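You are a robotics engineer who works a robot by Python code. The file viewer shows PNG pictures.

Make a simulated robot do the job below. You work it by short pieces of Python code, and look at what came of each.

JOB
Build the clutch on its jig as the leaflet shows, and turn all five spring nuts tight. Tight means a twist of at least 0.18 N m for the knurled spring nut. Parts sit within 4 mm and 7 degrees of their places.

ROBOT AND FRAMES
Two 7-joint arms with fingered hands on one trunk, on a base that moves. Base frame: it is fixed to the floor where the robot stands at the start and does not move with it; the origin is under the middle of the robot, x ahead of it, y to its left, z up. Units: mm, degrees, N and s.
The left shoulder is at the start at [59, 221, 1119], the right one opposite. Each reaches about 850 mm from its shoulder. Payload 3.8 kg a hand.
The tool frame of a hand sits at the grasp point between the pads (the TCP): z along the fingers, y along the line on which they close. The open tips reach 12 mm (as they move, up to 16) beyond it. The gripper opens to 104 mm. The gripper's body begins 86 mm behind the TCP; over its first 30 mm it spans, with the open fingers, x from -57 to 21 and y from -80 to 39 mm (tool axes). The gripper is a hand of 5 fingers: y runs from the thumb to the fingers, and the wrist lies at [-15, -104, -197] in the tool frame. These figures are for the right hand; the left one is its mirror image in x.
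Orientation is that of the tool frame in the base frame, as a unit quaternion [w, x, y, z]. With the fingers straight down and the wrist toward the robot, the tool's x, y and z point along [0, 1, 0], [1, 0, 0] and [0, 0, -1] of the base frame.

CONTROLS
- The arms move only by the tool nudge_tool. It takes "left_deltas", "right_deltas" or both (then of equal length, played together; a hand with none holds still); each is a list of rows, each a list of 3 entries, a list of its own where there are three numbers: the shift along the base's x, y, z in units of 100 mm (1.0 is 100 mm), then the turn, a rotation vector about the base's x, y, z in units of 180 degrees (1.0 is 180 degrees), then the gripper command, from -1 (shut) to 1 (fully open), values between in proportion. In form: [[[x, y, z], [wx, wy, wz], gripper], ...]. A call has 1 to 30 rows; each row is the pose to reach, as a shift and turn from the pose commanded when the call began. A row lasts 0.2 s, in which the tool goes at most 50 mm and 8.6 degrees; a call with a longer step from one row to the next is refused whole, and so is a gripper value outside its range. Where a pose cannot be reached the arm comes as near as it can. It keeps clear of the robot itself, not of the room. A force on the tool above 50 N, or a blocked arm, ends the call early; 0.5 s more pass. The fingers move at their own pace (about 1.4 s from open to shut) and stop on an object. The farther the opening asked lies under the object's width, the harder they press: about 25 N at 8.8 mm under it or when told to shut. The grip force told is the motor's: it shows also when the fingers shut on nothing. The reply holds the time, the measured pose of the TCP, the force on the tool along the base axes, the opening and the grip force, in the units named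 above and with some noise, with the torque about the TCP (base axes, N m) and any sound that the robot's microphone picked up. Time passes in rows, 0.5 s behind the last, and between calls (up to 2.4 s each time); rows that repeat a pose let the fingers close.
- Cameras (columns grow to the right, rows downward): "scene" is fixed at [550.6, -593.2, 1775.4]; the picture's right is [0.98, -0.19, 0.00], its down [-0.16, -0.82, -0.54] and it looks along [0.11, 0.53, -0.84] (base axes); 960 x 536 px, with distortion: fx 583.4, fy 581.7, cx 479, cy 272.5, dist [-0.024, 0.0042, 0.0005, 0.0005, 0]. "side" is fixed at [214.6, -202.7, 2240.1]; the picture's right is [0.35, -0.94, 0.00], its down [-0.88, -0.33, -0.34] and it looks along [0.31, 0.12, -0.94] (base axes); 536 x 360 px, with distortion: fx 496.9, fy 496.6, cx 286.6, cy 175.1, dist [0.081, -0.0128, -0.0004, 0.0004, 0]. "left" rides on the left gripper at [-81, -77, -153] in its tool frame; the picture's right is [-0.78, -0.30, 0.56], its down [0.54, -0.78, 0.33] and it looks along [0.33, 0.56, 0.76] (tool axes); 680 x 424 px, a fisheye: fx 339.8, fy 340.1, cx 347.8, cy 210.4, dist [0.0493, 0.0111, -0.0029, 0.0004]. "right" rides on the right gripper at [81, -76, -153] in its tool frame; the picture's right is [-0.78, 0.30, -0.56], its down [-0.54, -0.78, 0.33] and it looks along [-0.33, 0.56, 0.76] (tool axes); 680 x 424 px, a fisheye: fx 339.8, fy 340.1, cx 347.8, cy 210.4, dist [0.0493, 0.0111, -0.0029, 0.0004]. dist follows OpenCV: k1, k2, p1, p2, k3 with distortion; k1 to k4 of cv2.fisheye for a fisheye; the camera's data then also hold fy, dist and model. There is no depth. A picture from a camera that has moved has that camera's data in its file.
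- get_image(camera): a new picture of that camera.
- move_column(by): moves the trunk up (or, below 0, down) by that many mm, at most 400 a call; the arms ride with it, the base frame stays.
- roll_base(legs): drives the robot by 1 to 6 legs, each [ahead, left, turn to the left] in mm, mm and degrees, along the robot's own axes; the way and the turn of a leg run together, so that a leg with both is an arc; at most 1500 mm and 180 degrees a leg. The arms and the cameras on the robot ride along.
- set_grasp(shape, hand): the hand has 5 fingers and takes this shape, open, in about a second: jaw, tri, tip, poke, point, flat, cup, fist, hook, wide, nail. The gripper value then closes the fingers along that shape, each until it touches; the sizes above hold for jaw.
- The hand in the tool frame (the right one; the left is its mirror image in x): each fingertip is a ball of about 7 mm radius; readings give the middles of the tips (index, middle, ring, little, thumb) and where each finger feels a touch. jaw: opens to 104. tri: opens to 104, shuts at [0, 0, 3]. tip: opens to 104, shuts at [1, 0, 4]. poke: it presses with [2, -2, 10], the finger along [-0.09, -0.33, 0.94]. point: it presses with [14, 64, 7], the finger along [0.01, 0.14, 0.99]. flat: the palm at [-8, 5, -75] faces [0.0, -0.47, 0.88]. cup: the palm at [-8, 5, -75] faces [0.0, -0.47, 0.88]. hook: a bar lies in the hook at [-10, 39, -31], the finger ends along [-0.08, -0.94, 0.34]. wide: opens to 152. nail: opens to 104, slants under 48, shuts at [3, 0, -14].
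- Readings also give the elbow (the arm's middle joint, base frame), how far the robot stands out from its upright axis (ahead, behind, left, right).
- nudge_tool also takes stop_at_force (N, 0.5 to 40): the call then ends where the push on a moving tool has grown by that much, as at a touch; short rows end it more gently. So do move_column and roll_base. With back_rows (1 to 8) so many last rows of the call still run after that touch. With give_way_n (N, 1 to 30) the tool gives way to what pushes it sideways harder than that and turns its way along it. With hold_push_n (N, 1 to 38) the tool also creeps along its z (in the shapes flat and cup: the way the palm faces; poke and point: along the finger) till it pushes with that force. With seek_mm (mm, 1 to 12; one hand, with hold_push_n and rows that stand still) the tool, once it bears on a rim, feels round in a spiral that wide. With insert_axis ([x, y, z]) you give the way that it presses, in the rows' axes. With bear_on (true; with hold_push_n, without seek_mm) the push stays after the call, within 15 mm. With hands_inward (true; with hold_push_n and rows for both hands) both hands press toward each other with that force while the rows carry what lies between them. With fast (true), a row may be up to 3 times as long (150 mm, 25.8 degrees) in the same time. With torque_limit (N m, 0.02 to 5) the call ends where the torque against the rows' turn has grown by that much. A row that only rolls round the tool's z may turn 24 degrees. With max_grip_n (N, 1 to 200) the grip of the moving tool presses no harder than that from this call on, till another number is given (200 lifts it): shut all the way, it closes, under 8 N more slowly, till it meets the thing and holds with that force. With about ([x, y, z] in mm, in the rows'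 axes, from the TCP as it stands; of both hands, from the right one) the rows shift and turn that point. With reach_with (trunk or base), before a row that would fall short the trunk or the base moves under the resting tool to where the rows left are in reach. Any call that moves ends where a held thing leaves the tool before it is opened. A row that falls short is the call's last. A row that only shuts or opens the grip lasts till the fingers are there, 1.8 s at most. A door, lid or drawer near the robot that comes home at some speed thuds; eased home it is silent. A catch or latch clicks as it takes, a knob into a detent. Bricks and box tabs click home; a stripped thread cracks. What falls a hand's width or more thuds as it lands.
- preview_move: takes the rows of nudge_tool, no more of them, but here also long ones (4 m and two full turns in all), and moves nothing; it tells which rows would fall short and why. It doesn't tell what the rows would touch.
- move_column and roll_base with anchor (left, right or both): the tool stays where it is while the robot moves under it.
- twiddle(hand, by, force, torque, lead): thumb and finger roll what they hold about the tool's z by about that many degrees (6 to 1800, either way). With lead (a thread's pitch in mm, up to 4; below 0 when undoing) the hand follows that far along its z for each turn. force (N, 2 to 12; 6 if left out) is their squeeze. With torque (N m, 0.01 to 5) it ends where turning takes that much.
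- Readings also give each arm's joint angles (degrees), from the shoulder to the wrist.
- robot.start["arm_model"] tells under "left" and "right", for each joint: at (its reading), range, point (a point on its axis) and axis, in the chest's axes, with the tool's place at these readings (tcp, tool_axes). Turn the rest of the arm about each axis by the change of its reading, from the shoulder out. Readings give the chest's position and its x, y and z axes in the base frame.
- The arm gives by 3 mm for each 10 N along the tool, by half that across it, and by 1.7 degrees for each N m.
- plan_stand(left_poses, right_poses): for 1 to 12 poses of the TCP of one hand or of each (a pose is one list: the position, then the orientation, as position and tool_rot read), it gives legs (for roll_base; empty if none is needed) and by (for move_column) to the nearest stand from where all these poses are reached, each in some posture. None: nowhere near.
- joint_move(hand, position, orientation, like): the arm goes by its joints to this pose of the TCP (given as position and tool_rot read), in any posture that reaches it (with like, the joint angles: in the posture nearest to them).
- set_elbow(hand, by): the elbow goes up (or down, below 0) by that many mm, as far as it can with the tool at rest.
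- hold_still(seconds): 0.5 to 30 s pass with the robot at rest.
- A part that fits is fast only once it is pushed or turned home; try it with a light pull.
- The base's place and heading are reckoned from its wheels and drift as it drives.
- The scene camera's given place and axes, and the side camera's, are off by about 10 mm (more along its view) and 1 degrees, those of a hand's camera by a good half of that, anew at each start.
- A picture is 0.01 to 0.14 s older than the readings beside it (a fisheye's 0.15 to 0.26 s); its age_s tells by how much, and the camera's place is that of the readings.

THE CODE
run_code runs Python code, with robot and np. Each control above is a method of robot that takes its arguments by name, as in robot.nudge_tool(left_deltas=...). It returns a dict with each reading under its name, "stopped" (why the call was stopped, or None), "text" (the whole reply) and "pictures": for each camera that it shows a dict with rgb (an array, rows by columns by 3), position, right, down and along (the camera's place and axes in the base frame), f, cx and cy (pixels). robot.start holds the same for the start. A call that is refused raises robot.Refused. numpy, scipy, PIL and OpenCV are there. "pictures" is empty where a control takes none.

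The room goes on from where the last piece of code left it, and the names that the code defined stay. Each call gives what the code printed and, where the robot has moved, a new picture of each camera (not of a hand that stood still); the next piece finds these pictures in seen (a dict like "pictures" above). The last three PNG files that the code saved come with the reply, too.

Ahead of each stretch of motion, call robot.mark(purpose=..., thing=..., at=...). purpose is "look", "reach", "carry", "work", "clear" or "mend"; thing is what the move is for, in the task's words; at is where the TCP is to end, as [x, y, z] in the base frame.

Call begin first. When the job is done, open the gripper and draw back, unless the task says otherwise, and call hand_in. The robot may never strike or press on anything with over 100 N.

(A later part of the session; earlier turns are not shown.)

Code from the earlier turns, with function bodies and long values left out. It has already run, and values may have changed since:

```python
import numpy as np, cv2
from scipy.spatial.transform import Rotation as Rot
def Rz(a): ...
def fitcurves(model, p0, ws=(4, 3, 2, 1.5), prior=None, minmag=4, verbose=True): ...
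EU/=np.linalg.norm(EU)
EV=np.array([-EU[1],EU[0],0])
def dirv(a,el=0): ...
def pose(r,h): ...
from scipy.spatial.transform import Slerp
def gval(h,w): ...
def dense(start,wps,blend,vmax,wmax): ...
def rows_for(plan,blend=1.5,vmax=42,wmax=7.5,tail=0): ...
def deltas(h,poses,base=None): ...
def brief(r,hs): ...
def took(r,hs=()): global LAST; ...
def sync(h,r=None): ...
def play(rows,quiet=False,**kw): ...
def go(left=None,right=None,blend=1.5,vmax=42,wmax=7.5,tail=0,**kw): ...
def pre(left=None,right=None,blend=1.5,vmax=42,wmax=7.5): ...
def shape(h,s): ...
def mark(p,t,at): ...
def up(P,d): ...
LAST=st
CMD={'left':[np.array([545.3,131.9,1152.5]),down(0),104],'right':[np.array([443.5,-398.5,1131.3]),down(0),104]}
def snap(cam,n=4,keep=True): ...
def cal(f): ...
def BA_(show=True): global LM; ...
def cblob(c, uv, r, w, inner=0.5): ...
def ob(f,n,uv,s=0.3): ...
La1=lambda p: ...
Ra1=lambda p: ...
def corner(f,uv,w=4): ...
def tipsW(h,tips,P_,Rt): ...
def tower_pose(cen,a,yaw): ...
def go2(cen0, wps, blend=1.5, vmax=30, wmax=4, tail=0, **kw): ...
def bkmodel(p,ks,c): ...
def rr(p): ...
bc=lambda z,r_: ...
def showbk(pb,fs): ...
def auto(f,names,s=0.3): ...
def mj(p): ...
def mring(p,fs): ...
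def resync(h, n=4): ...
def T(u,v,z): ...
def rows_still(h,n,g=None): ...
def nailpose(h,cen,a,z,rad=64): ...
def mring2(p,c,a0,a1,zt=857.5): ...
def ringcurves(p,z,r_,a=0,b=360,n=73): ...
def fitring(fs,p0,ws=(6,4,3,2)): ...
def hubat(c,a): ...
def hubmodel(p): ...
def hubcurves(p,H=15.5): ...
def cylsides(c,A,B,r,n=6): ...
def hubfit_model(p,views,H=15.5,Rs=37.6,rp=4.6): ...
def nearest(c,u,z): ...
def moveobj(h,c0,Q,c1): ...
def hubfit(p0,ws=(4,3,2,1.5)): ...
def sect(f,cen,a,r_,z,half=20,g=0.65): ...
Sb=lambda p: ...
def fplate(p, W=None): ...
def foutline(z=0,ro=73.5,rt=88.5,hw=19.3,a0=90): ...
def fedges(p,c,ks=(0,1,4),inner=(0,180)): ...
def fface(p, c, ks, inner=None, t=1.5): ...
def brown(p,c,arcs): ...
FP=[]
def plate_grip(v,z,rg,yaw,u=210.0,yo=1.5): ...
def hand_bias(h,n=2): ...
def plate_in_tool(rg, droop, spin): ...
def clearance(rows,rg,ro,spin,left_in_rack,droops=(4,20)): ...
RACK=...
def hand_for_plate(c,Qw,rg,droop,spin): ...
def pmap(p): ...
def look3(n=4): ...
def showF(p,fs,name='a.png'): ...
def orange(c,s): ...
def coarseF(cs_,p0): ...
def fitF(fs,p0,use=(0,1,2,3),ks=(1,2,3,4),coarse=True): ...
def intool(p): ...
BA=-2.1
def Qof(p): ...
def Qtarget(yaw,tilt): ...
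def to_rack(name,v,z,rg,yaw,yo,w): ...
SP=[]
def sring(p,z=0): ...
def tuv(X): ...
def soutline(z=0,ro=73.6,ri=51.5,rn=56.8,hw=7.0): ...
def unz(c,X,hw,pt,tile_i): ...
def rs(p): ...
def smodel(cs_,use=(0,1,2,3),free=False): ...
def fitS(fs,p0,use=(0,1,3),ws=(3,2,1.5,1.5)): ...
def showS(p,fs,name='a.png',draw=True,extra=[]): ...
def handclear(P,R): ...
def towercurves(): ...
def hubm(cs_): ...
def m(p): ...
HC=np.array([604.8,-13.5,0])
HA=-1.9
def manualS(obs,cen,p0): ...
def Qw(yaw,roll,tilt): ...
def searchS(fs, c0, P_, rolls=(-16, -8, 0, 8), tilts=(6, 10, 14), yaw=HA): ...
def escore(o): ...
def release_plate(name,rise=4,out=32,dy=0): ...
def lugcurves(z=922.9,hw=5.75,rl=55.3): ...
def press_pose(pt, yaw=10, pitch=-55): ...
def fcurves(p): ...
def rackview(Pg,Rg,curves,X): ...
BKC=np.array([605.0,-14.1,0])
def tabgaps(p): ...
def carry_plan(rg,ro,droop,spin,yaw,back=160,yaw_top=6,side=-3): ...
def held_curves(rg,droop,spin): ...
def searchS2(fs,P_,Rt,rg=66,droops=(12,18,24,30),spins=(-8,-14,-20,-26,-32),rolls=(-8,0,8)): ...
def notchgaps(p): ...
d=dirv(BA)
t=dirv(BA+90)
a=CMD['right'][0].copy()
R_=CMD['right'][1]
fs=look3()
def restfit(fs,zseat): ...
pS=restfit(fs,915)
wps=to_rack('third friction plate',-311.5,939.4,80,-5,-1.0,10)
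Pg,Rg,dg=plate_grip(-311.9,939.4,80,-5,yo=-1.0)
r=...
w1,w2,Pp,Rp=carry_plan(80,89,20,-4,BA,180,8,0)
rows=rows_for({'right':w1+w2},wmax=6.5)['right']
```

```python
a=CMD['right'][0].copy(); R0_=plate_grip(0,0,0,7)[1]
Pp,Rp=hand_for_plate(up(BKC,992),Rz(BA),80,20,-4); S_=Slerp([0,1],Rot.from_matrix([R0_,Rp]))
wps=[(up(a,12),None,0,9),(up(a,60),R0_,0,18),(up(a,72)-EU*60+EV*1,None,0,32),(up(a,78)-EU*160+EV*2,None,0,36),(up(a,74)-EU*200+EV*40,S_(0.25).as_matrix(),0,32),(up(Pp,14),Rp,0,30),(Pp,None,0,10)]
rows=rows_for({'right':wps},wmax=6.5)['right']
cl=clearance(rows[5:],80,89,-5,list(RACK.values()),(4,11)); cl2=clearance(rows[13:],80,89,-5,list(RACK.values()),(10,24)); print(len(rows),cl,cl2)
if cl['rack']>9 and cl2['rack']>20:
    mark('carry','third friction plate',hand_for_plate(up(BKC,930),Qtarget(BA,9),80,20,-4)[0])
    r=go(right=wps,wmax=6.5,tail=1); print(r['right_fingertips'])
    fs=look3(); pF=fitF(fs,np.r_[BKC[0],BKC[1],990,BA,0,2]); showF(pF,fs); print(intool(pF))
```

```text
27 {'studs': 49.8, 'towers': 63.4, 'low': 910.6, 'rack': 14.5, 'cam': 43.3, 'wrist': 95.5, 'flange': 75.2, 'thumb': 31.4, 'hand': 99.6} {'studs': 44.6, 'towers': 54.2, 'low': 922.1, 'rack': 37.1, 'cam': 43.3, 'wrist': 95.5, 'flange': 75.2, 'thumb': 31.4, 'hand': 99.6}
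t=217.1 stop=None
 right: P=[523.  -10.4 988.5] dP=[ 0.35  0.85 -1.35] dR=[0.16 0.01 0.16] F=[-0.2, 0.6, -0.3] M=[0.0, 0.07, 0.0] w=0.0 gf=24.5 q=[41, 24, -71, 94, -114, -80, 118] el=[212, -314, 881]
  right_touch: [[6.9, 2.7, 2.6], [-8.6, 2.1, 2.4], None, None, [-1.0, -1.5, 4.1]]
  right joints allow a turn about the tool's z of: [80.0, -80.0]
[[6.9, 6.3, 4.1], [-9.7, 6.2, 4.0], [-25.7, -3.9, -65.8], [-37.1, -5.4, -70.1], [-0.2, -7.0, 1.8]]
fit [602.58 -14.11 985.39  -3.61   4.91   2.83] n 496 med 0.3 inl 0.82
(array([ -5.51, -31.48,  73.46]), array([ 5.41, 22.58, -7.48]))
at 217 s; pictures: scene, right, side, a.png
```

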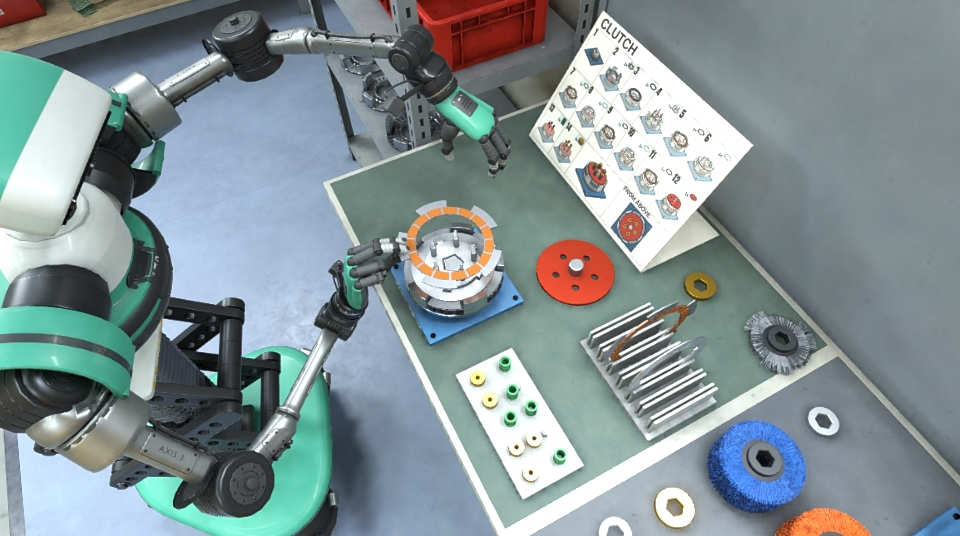

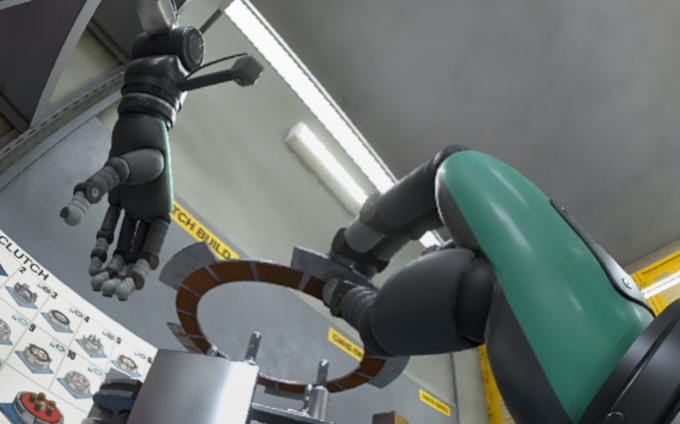

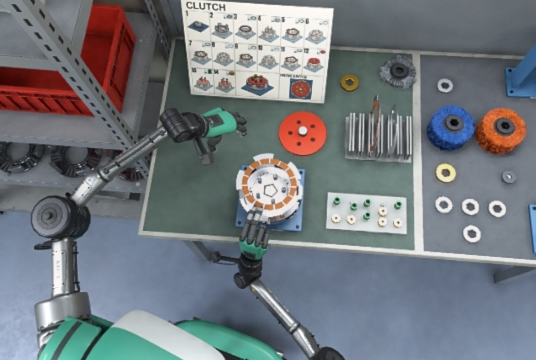

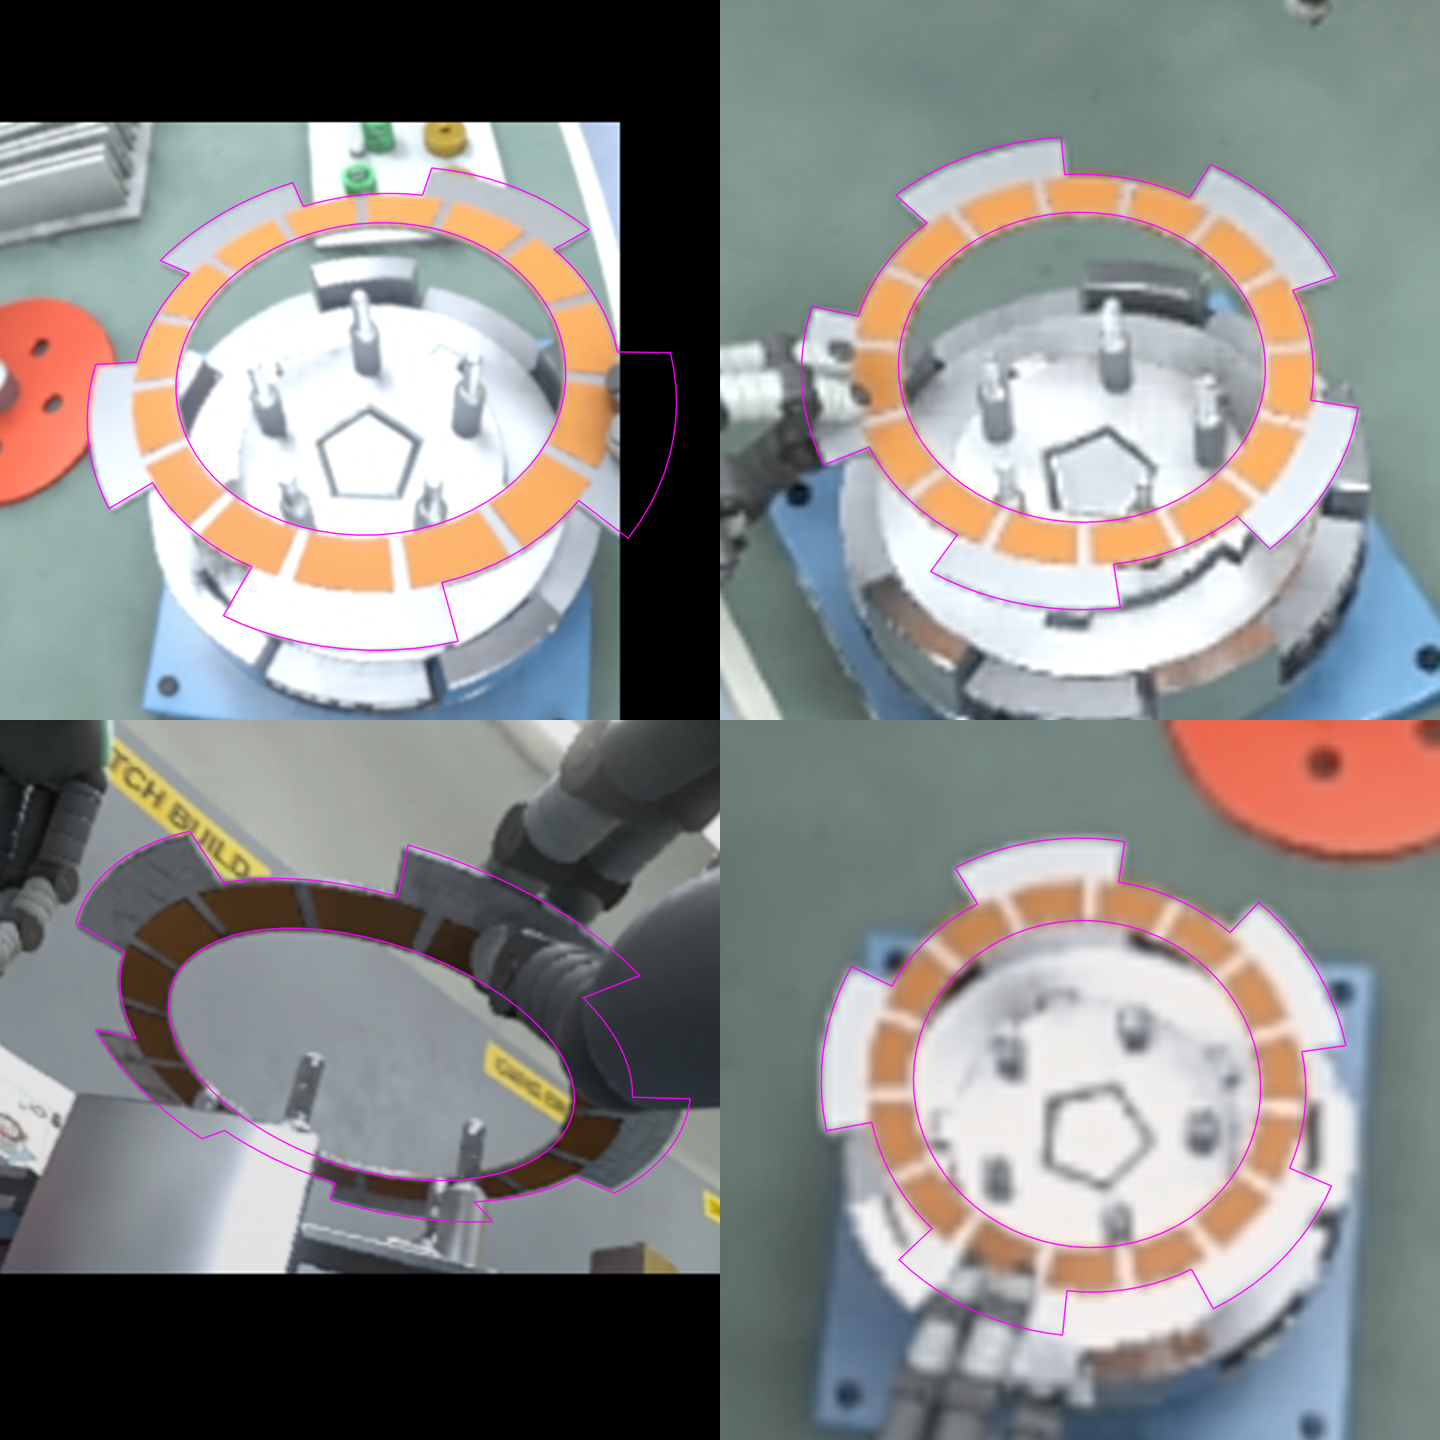

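```python
def place_friction(name,pF,ztop,tl=9.5):
    Q=Qtarget(BA,tl)@Qof(pF).T; zc=ztop+1.75+73.5*np.sin(np.radians(tl))
    P1,R1=moveobj('right',pF[:3],Q,up(BKC,978)); P2=up(P1,946-978)
    r=go(right=[(P1,R1,0,10),(P2,None,0,12)],wmax=3,tail=1,quiet=True)
    fs=look3(); p=fitF(fs,np.r_[BKC[0],BKC[1],946,BA,0,tl]); print(np.array(tabgaps(p)))
    if np.hypot(*(p[:2]-BKC[:2]))>5 or abs(p[4])>7: return p,fs
    P1,R1=moveobj('right',p[:3],Qw(BA,p[4]*0.3,tl)@Qof(p).T,up(BKC,942)+[-0.3,0,0])
    r=go(right=[(P1,R1,0,4),(up(P1,zc-0.8-942),None,0,4)],wmax=2,blend=0.5,stop_at_force=3,tail=1)
    fs=look3(); p=fitF(fs,np.r_[BKC[0],BKC[1],zc,BA,0,tl],use=(0,1,3)); print(np.array(tabgaps(p)))
    return p,fs
pF,fs=place_friction('third friction plate',pF,916.7); showF(pF,fs)
```

```text
fit [604.9  -12.66 944.94  -0.93   1.27   9.68] n 492 med 0.28 inl 0.79
[6.5 0.  4.7 2.8 3.1 2.4 4.2 1.7 4.8 0.2]
t=220.4 stop=None
 right: P=[525.  -14.6 943.5] dP=[-0.79 -1.74 -0.57] dR=[0.08 0.03 0.21] F=[-0.3, 0.7, -1.7] M=[0.02, 0.05, 0.0] w=0.0 gf=25.1 q=[39, 27, -72, 94, -112, -76, 117] el=[201, -327, 881]
  right_touch: [[8.1, 2.9, 1.5], [-9.9, 1.0, 2.7], None, None, [-1.3, -2.1, 3.4]]
  right joints allow a turn about the tool's z of: [90.0, -80.0]
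fit [604.4  -15.07 930.22  -2.1   -0.45   9.24] n 453 med 0.23 inl 0.85
[2.4 2.6 3.7 2.5 3.8 2.  3.7 3.6 1.6 4.5]
at 220 s; pictures: scene, right, side, a.png
```

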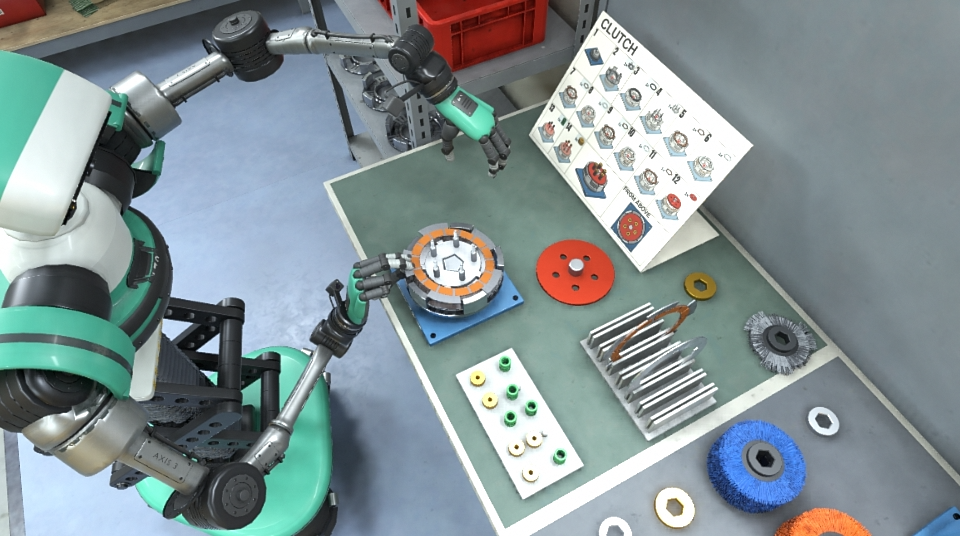

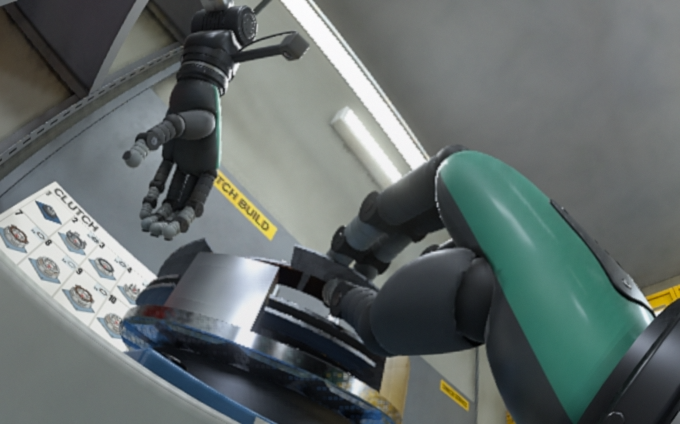

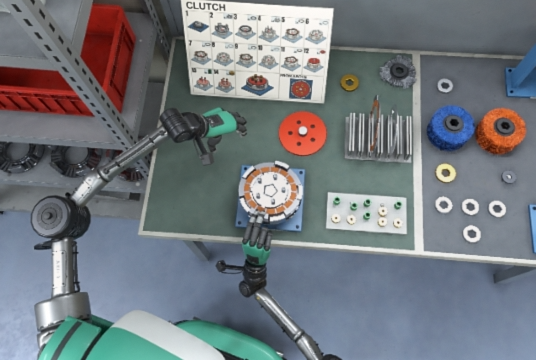

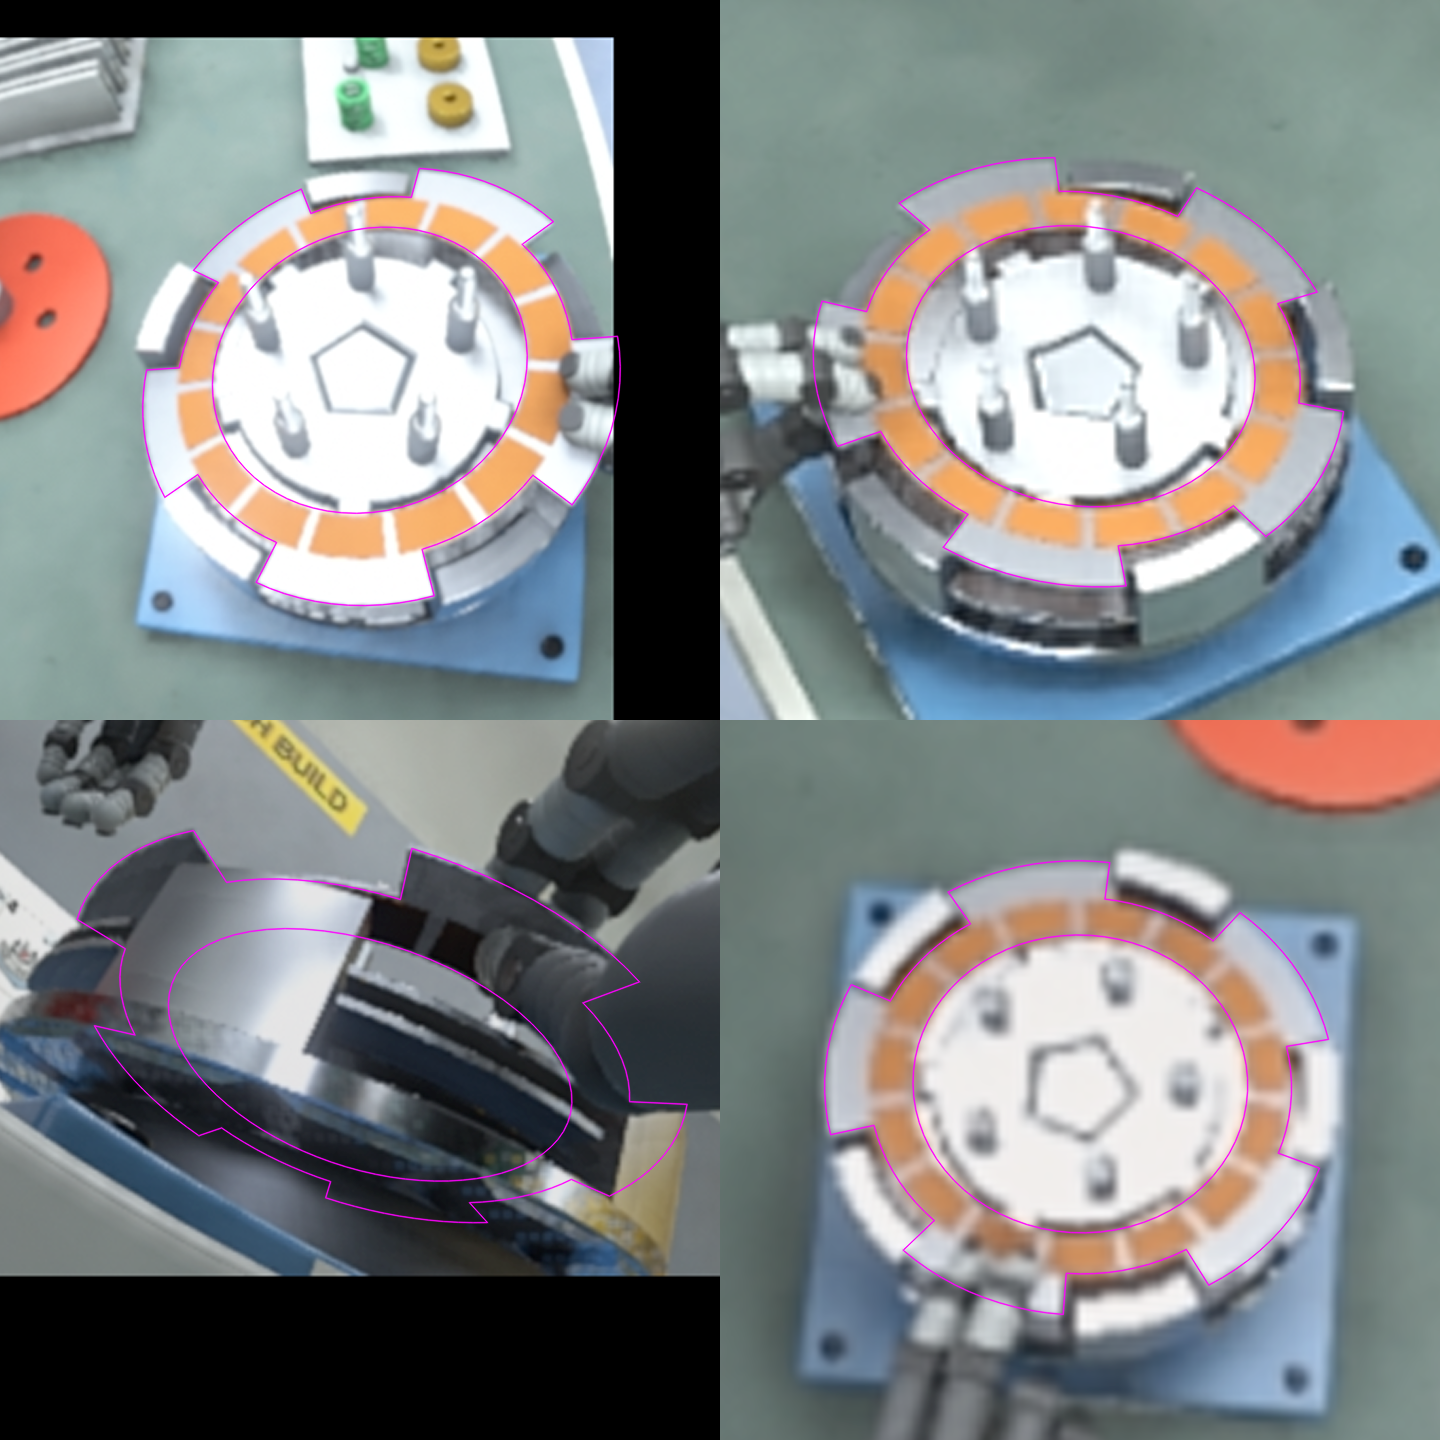

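```python
def release2(name):
    a=CMD['right'][0].copy(); R_=CMD['right'][1]; d=dirv(BA)
    mark('clear',name,a-d*30)
    go(right=[(up(a,3.5)-d*1.5,None,9)],blend=0.1,tail=1,quiet=True)
    return play({'right':[(up(a,2.5)-d*4,R_,9),(up(a,1)-d*7,R_,9),(up(a,-3)-d*30,R_,9)]})
r=release2('third friction plate')
fs=look3(); pF=fitF(fs,np.r_[BKC[0],BKC[1],918.5,BA,0,0],use=(0,1,3)); print(np.array(tabgaps(pF))); showF(pF,fs)
```

```text
t=222.5 stop=None
 right: P=[496.6 -11.6 941.4] dP=[0.79 0.16 0.33] dR=[0.08 0.03 0.21] F=[0.2, 0.6, -0.5] M=[0.01, 0.02, -0.01] w=9.9 gf=0.1 q=[37, 28, -74, 98, -112, -78, 114] el=[190, -335, 881]
  right joints allow a turn about the tool's z of: [90.0, -80.0]
fit [602.69 -13.9  917.82  -1.98  -0.14  -0.46] n 439 med 0.25 inl 0.87
[4.  0.9 5.5 1.1 3.9 3.7 1.3 5.2 1.3 3.4]
at 223 s; pictures: scene, right, side, a.png
```

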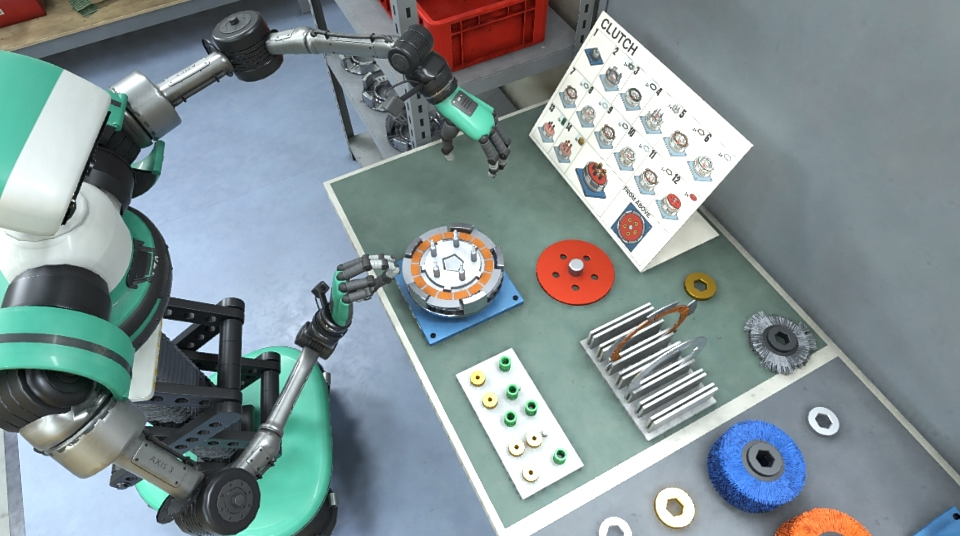

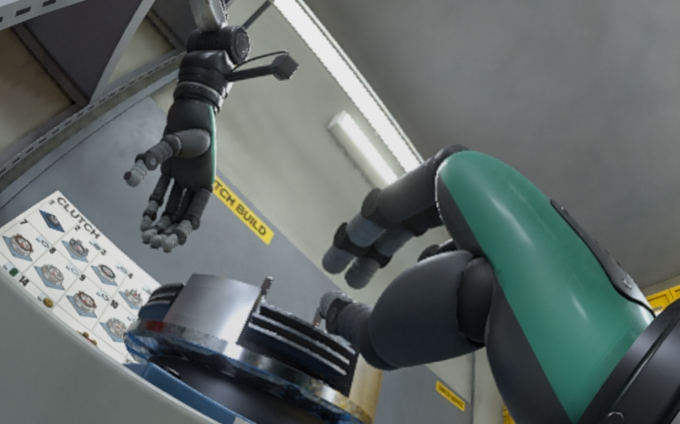

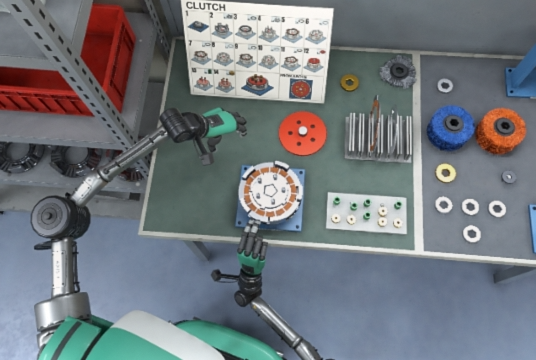

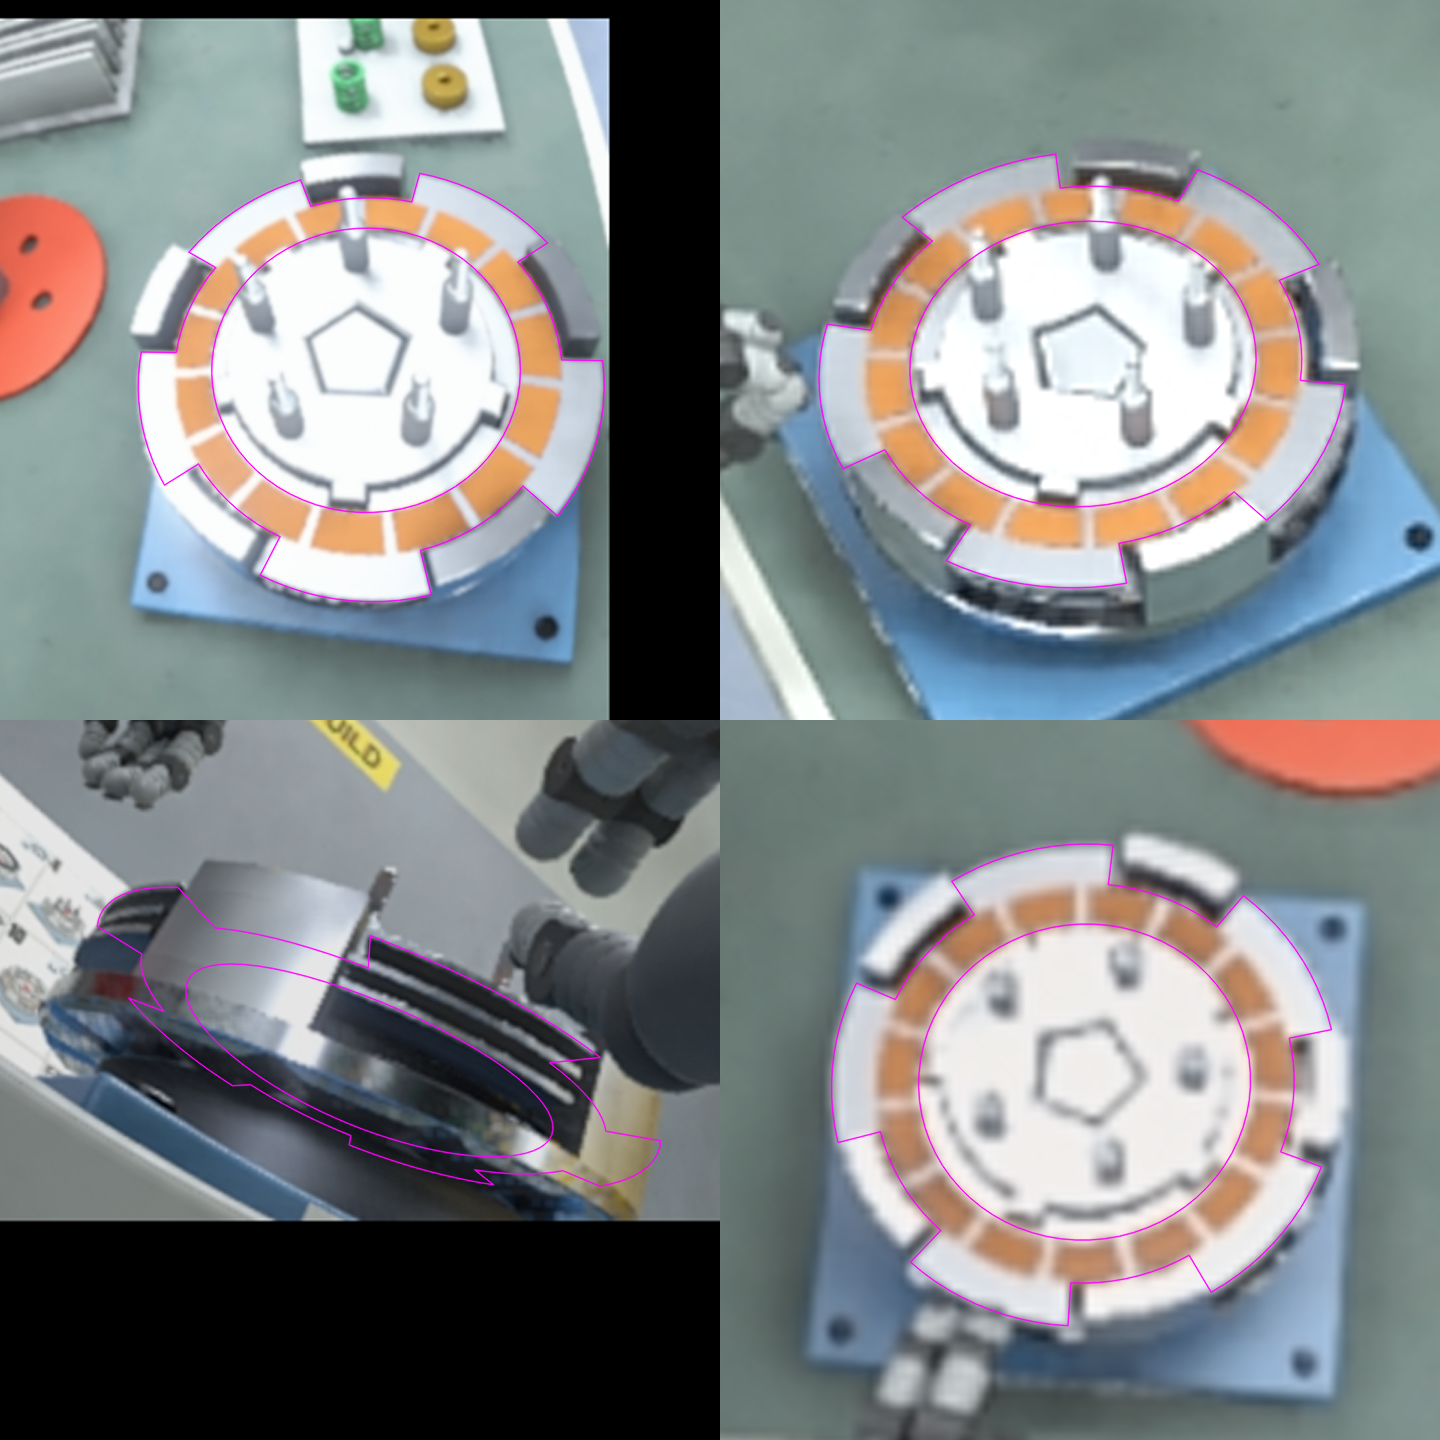

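```python
wps=to_rack('third steel plate',-337.7,931,65,2,-1.0,10)
Pg,Rg,dg=plate_grip(-337.7,931,65,2,yo=-1.0)
r=go(right=wps,tail=1); print(r['right_fingertips'])
fr,fsn=rackview(Pg,Rg,fcurves(FP[2])[:1]+sring([207,-337.7,931,0]),T(160,-335,950));
```

```text
21 {'studs': 61.8, 'towers': 27.4, 'low': 948.0, 'cam': 86.1, 'wrist': 144.6, 'flange': 113.9, 'thumb': 39.9, 'hand': 92.4}
t=227.1 stop=None
 right: P=[ 818.1 -304.9  960.4] dP=[-0.06 -0.88  0.96] dR=[ 0.3  -0.16 -0.03] F=[0.1, 0.8, -0.4] M=[-0.01, 0.0, 0.0] w=9.1 gf=0.1 q=[59, 21, -27, 65, -20, -46, 134] el=[287, -313, 952]
  right joints allow a turn about the tool's z of: [100.0, -60.0]
[[9.3, 12.4, 4.7], [-9.0, 12.3, 4.3], [-25.5, -7.2, -55.7], [-35.8, -9.3, -62.0], [-0.7, -12.9, 2.6]]
[[ 129.06 -352.02  967.9 ]
 [ 123.1  -351.82  950.6 ]
 [ 124.86 -326.62  958.86]] [[ 152.23 -351.15  959.55]
 [ 146.19 -351.04  942.27]
 [ 147.98 -325.79  950.42]]
at 227 s; pictures: scene, right, side, a.png
```

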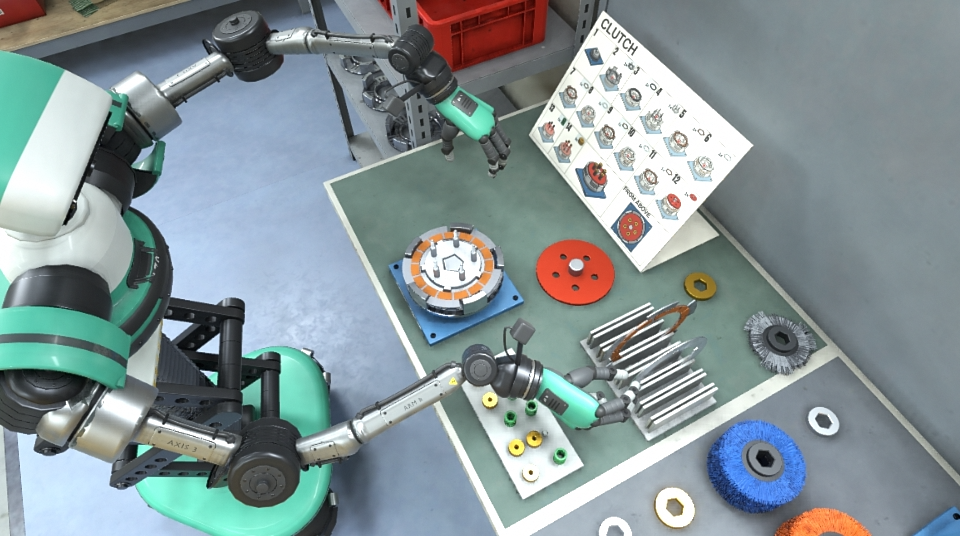

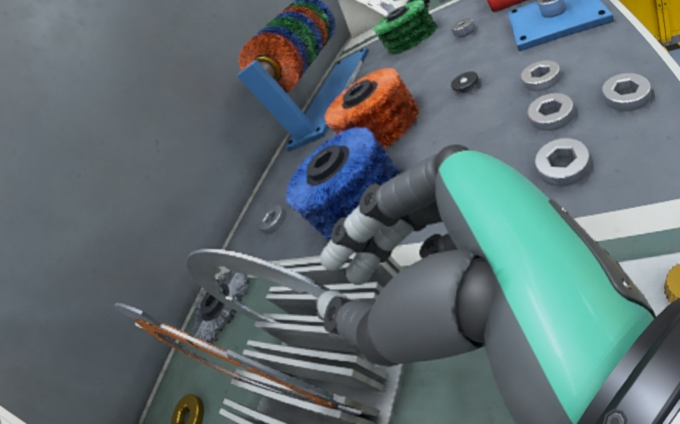

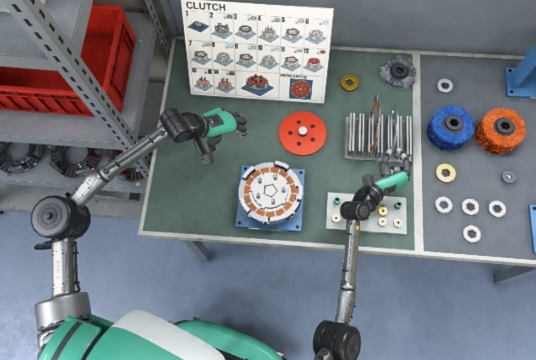

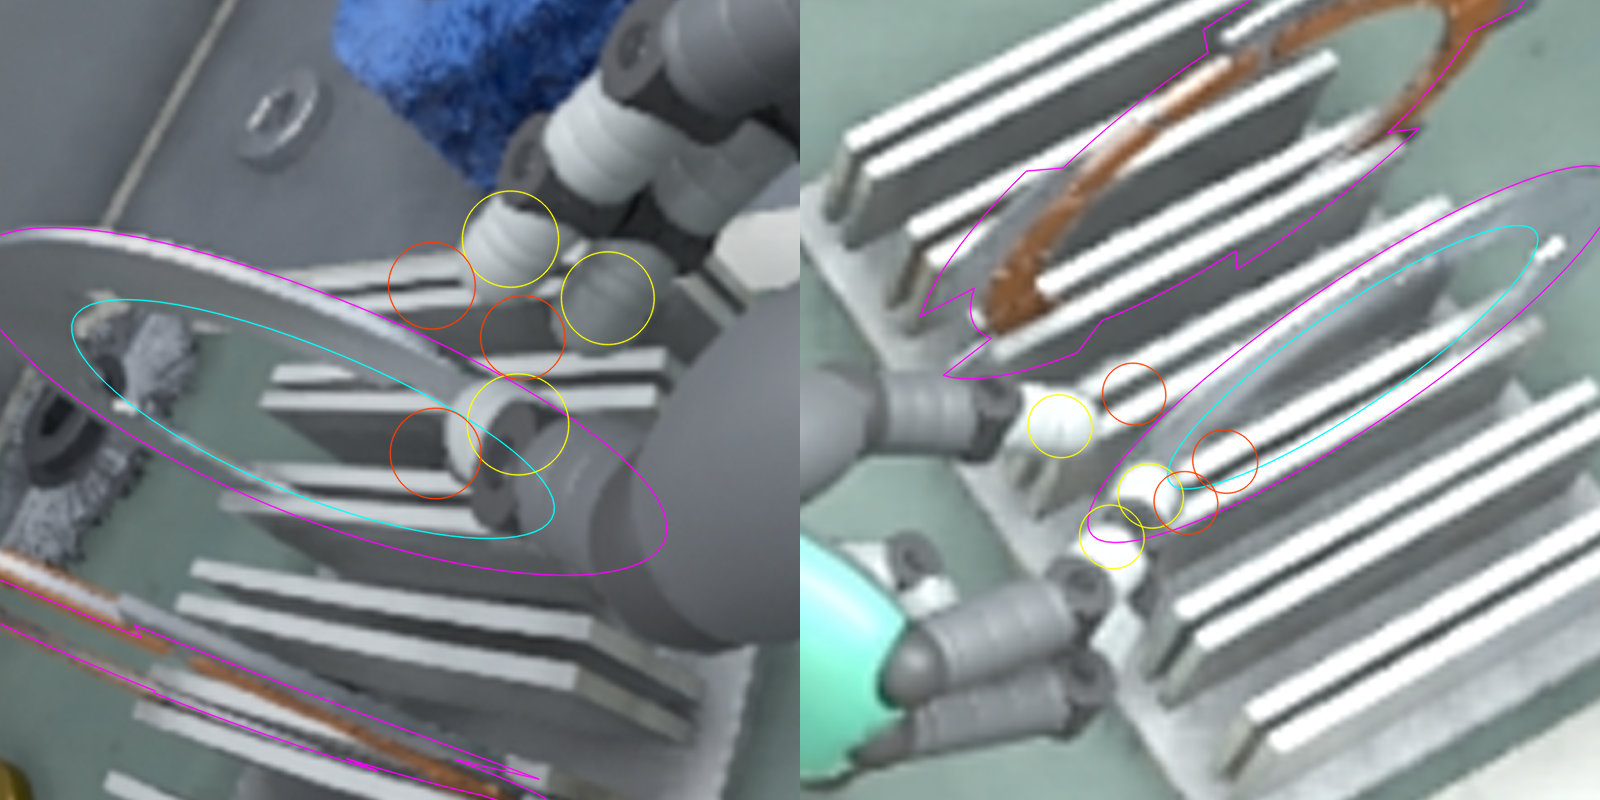

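```python
CMD['right'][0]=CMD['right'][0]+np.array([0,-0.5,0.5])
Pg,Rg,dg=plate_grip(-337.0,931,65.5,2,yo=-1.0)
r=go(right=[(Pg,Rg,10,5)],blend=0.5,stop_at_force=3.5)
if not r['stopped']:
    r=play(rows_still('right',2,0)); print(r['right_fingertips'])
    del RACK['S1']
    w1,w2,Pp,Rp=carry_plan(66,74,21,-12,HA,165,6,0)
    rows=rows_for({'right':w1+w2},wmax=6.5)['right']
    cls=[clearance(rows[5:],66,74,sp,list(RACK.values()),(2,12)) for sp in (-2,-28)]+[clearance(rows[16:],66,74,sp,list(RACK.values()),(12,25)) for sp in (-2,-28)]
    print(len(rows),cls)
    if all(x is not None for x in np.array(r['right_touch'],dtype=object)[[0,1,4]]) and min(min(c['rack'],c['studs'],c['thumb']) for c in cls)>12:
        mark('carry','third steel plate',up(HC,939)-dirv(HA)*65)
        r=go(right=w1+w2,wmax=6.5,tail=1); print(r['right_fingertips'])
        fs=look3(); pS=searchS2(fs,*pose(LAST,'right')); showS(pS,fs); print(intool(pS))
```

```text
t=228.7 stop=None
 right: P=[ 840.  -296.   951.5] dP=[ 0.61  1.01 -0.68] dR=[ 0.24 -0.16  0.06] F=[-0.6, 0.5, 0.7] M=[0.01, -0.01, 0.03] w=9.1 gf=0.1 q=[63, 17, -28, 54, -24, -42, 136] el=[302, -291, 966]
  right joints allow a turn about the tool's z of: [80.0, -50.0]
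t=229.8 stop=None
 right: P=[ 841.6 -296.3  950.1] dP=[ 2.21  0.71 -2.08] dR=[ 0.12 -0.02 -0.01] F=[0.0, 0.6, -0.4] M=[0.04, 0.06, -0.02] w=0.3 gf=24.8 q=[63, 17, -28, 54, -24, -42, 136] el=[303, -293, 969]
  left_mean force: [0.04, -0.07, 0.06]
  right_mean force: [0.43, 0.28, -0.01]
  right_touch: [[12.1, 0.9, 3.5], [-10.5, 1.4, 3.1], None, None, [-0.2, -1.9, 2.5]]
  right joints allow a turn about the tool's z of: [80.0, -50.0]
[[12.4, 5.1, 2.7], [-10.1, 5.5, 3.0], [-25.2, -7.5, -58.8], [-35.9, -8.1, -66.4], [-0.4, -5.6, 2.7]]
26 [{'studs': 34.4, 'towers': 63.4, 'low': 919.9, 'rack': 37.8, 'cam': 41.8, 'wrist': 81.2, 'flange': 63.3, 'thumb': 15.7, 'hand': 84.8}, {'studs': 34.5, 'towers': 60.9, 'low': 895.1, 'rack': 41.1, 'cam': 41.8, 'wrist': 81.2, 'flange': 63.3, 'thumb': 15.7, 'hand': 84.8}, {'studs': 27.4, 'towers': 56.2, 'low': 957.7, 'rack': 75.8, 'cam': 41.8, 'wrist': 81.2, 'flange': 63.3, 'thumb': 15.7, 'hand': 84.8}, {'studs': 21.8, 'towers': 56.8, 'low': 942.7, 'rack': 67.5, 'cam': 41.8, 'wrist': 81.2, 'flange': 63.3, 'thumb': 15.7, 'hand': 84.8}]
t=235.6 stop=None
 right: P=[538.9 -11.6 989.1] dP=[ 2.2   0.73 -0.7 ] dR=[0.08 0.24 0.36] F=[0.5, -0.3, -1.5] M=[0.02, 0.1, -0.02] w=0.3 gf=24.8 q=[38, 24, -64, 91, -121, -73, 131] el=[201, -315, 876]
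  right_touch: [[1.9, 4.7, 0.1], [-7.9, 4.0, 2.5], None, None, [-1.5, -0.8, 4.6]]
  right joints allow a turn about the tool's z of: [70.0, -130.0]
[[2.7, 6.2, 3.2], [-9.5, 7.7, 5.7], [-25.8, -4.8, -66.8], [-37.0, -5.1, -71.7], [-2.3, -5.7, 2.0]]
[(0.815, array([600.61,  -7.96, 981.96,   8.21,  -7.21,   6.27])), (0.815, array([600.61,  -7.96, 981.96,   8.21,  -7.21,   6.27]))]
(array([ -6.91, -30.15,  56.64]), array([-6.8 , 28.29,  0.95]))
at 236 s; pictures: scene, right, side, a.png
```

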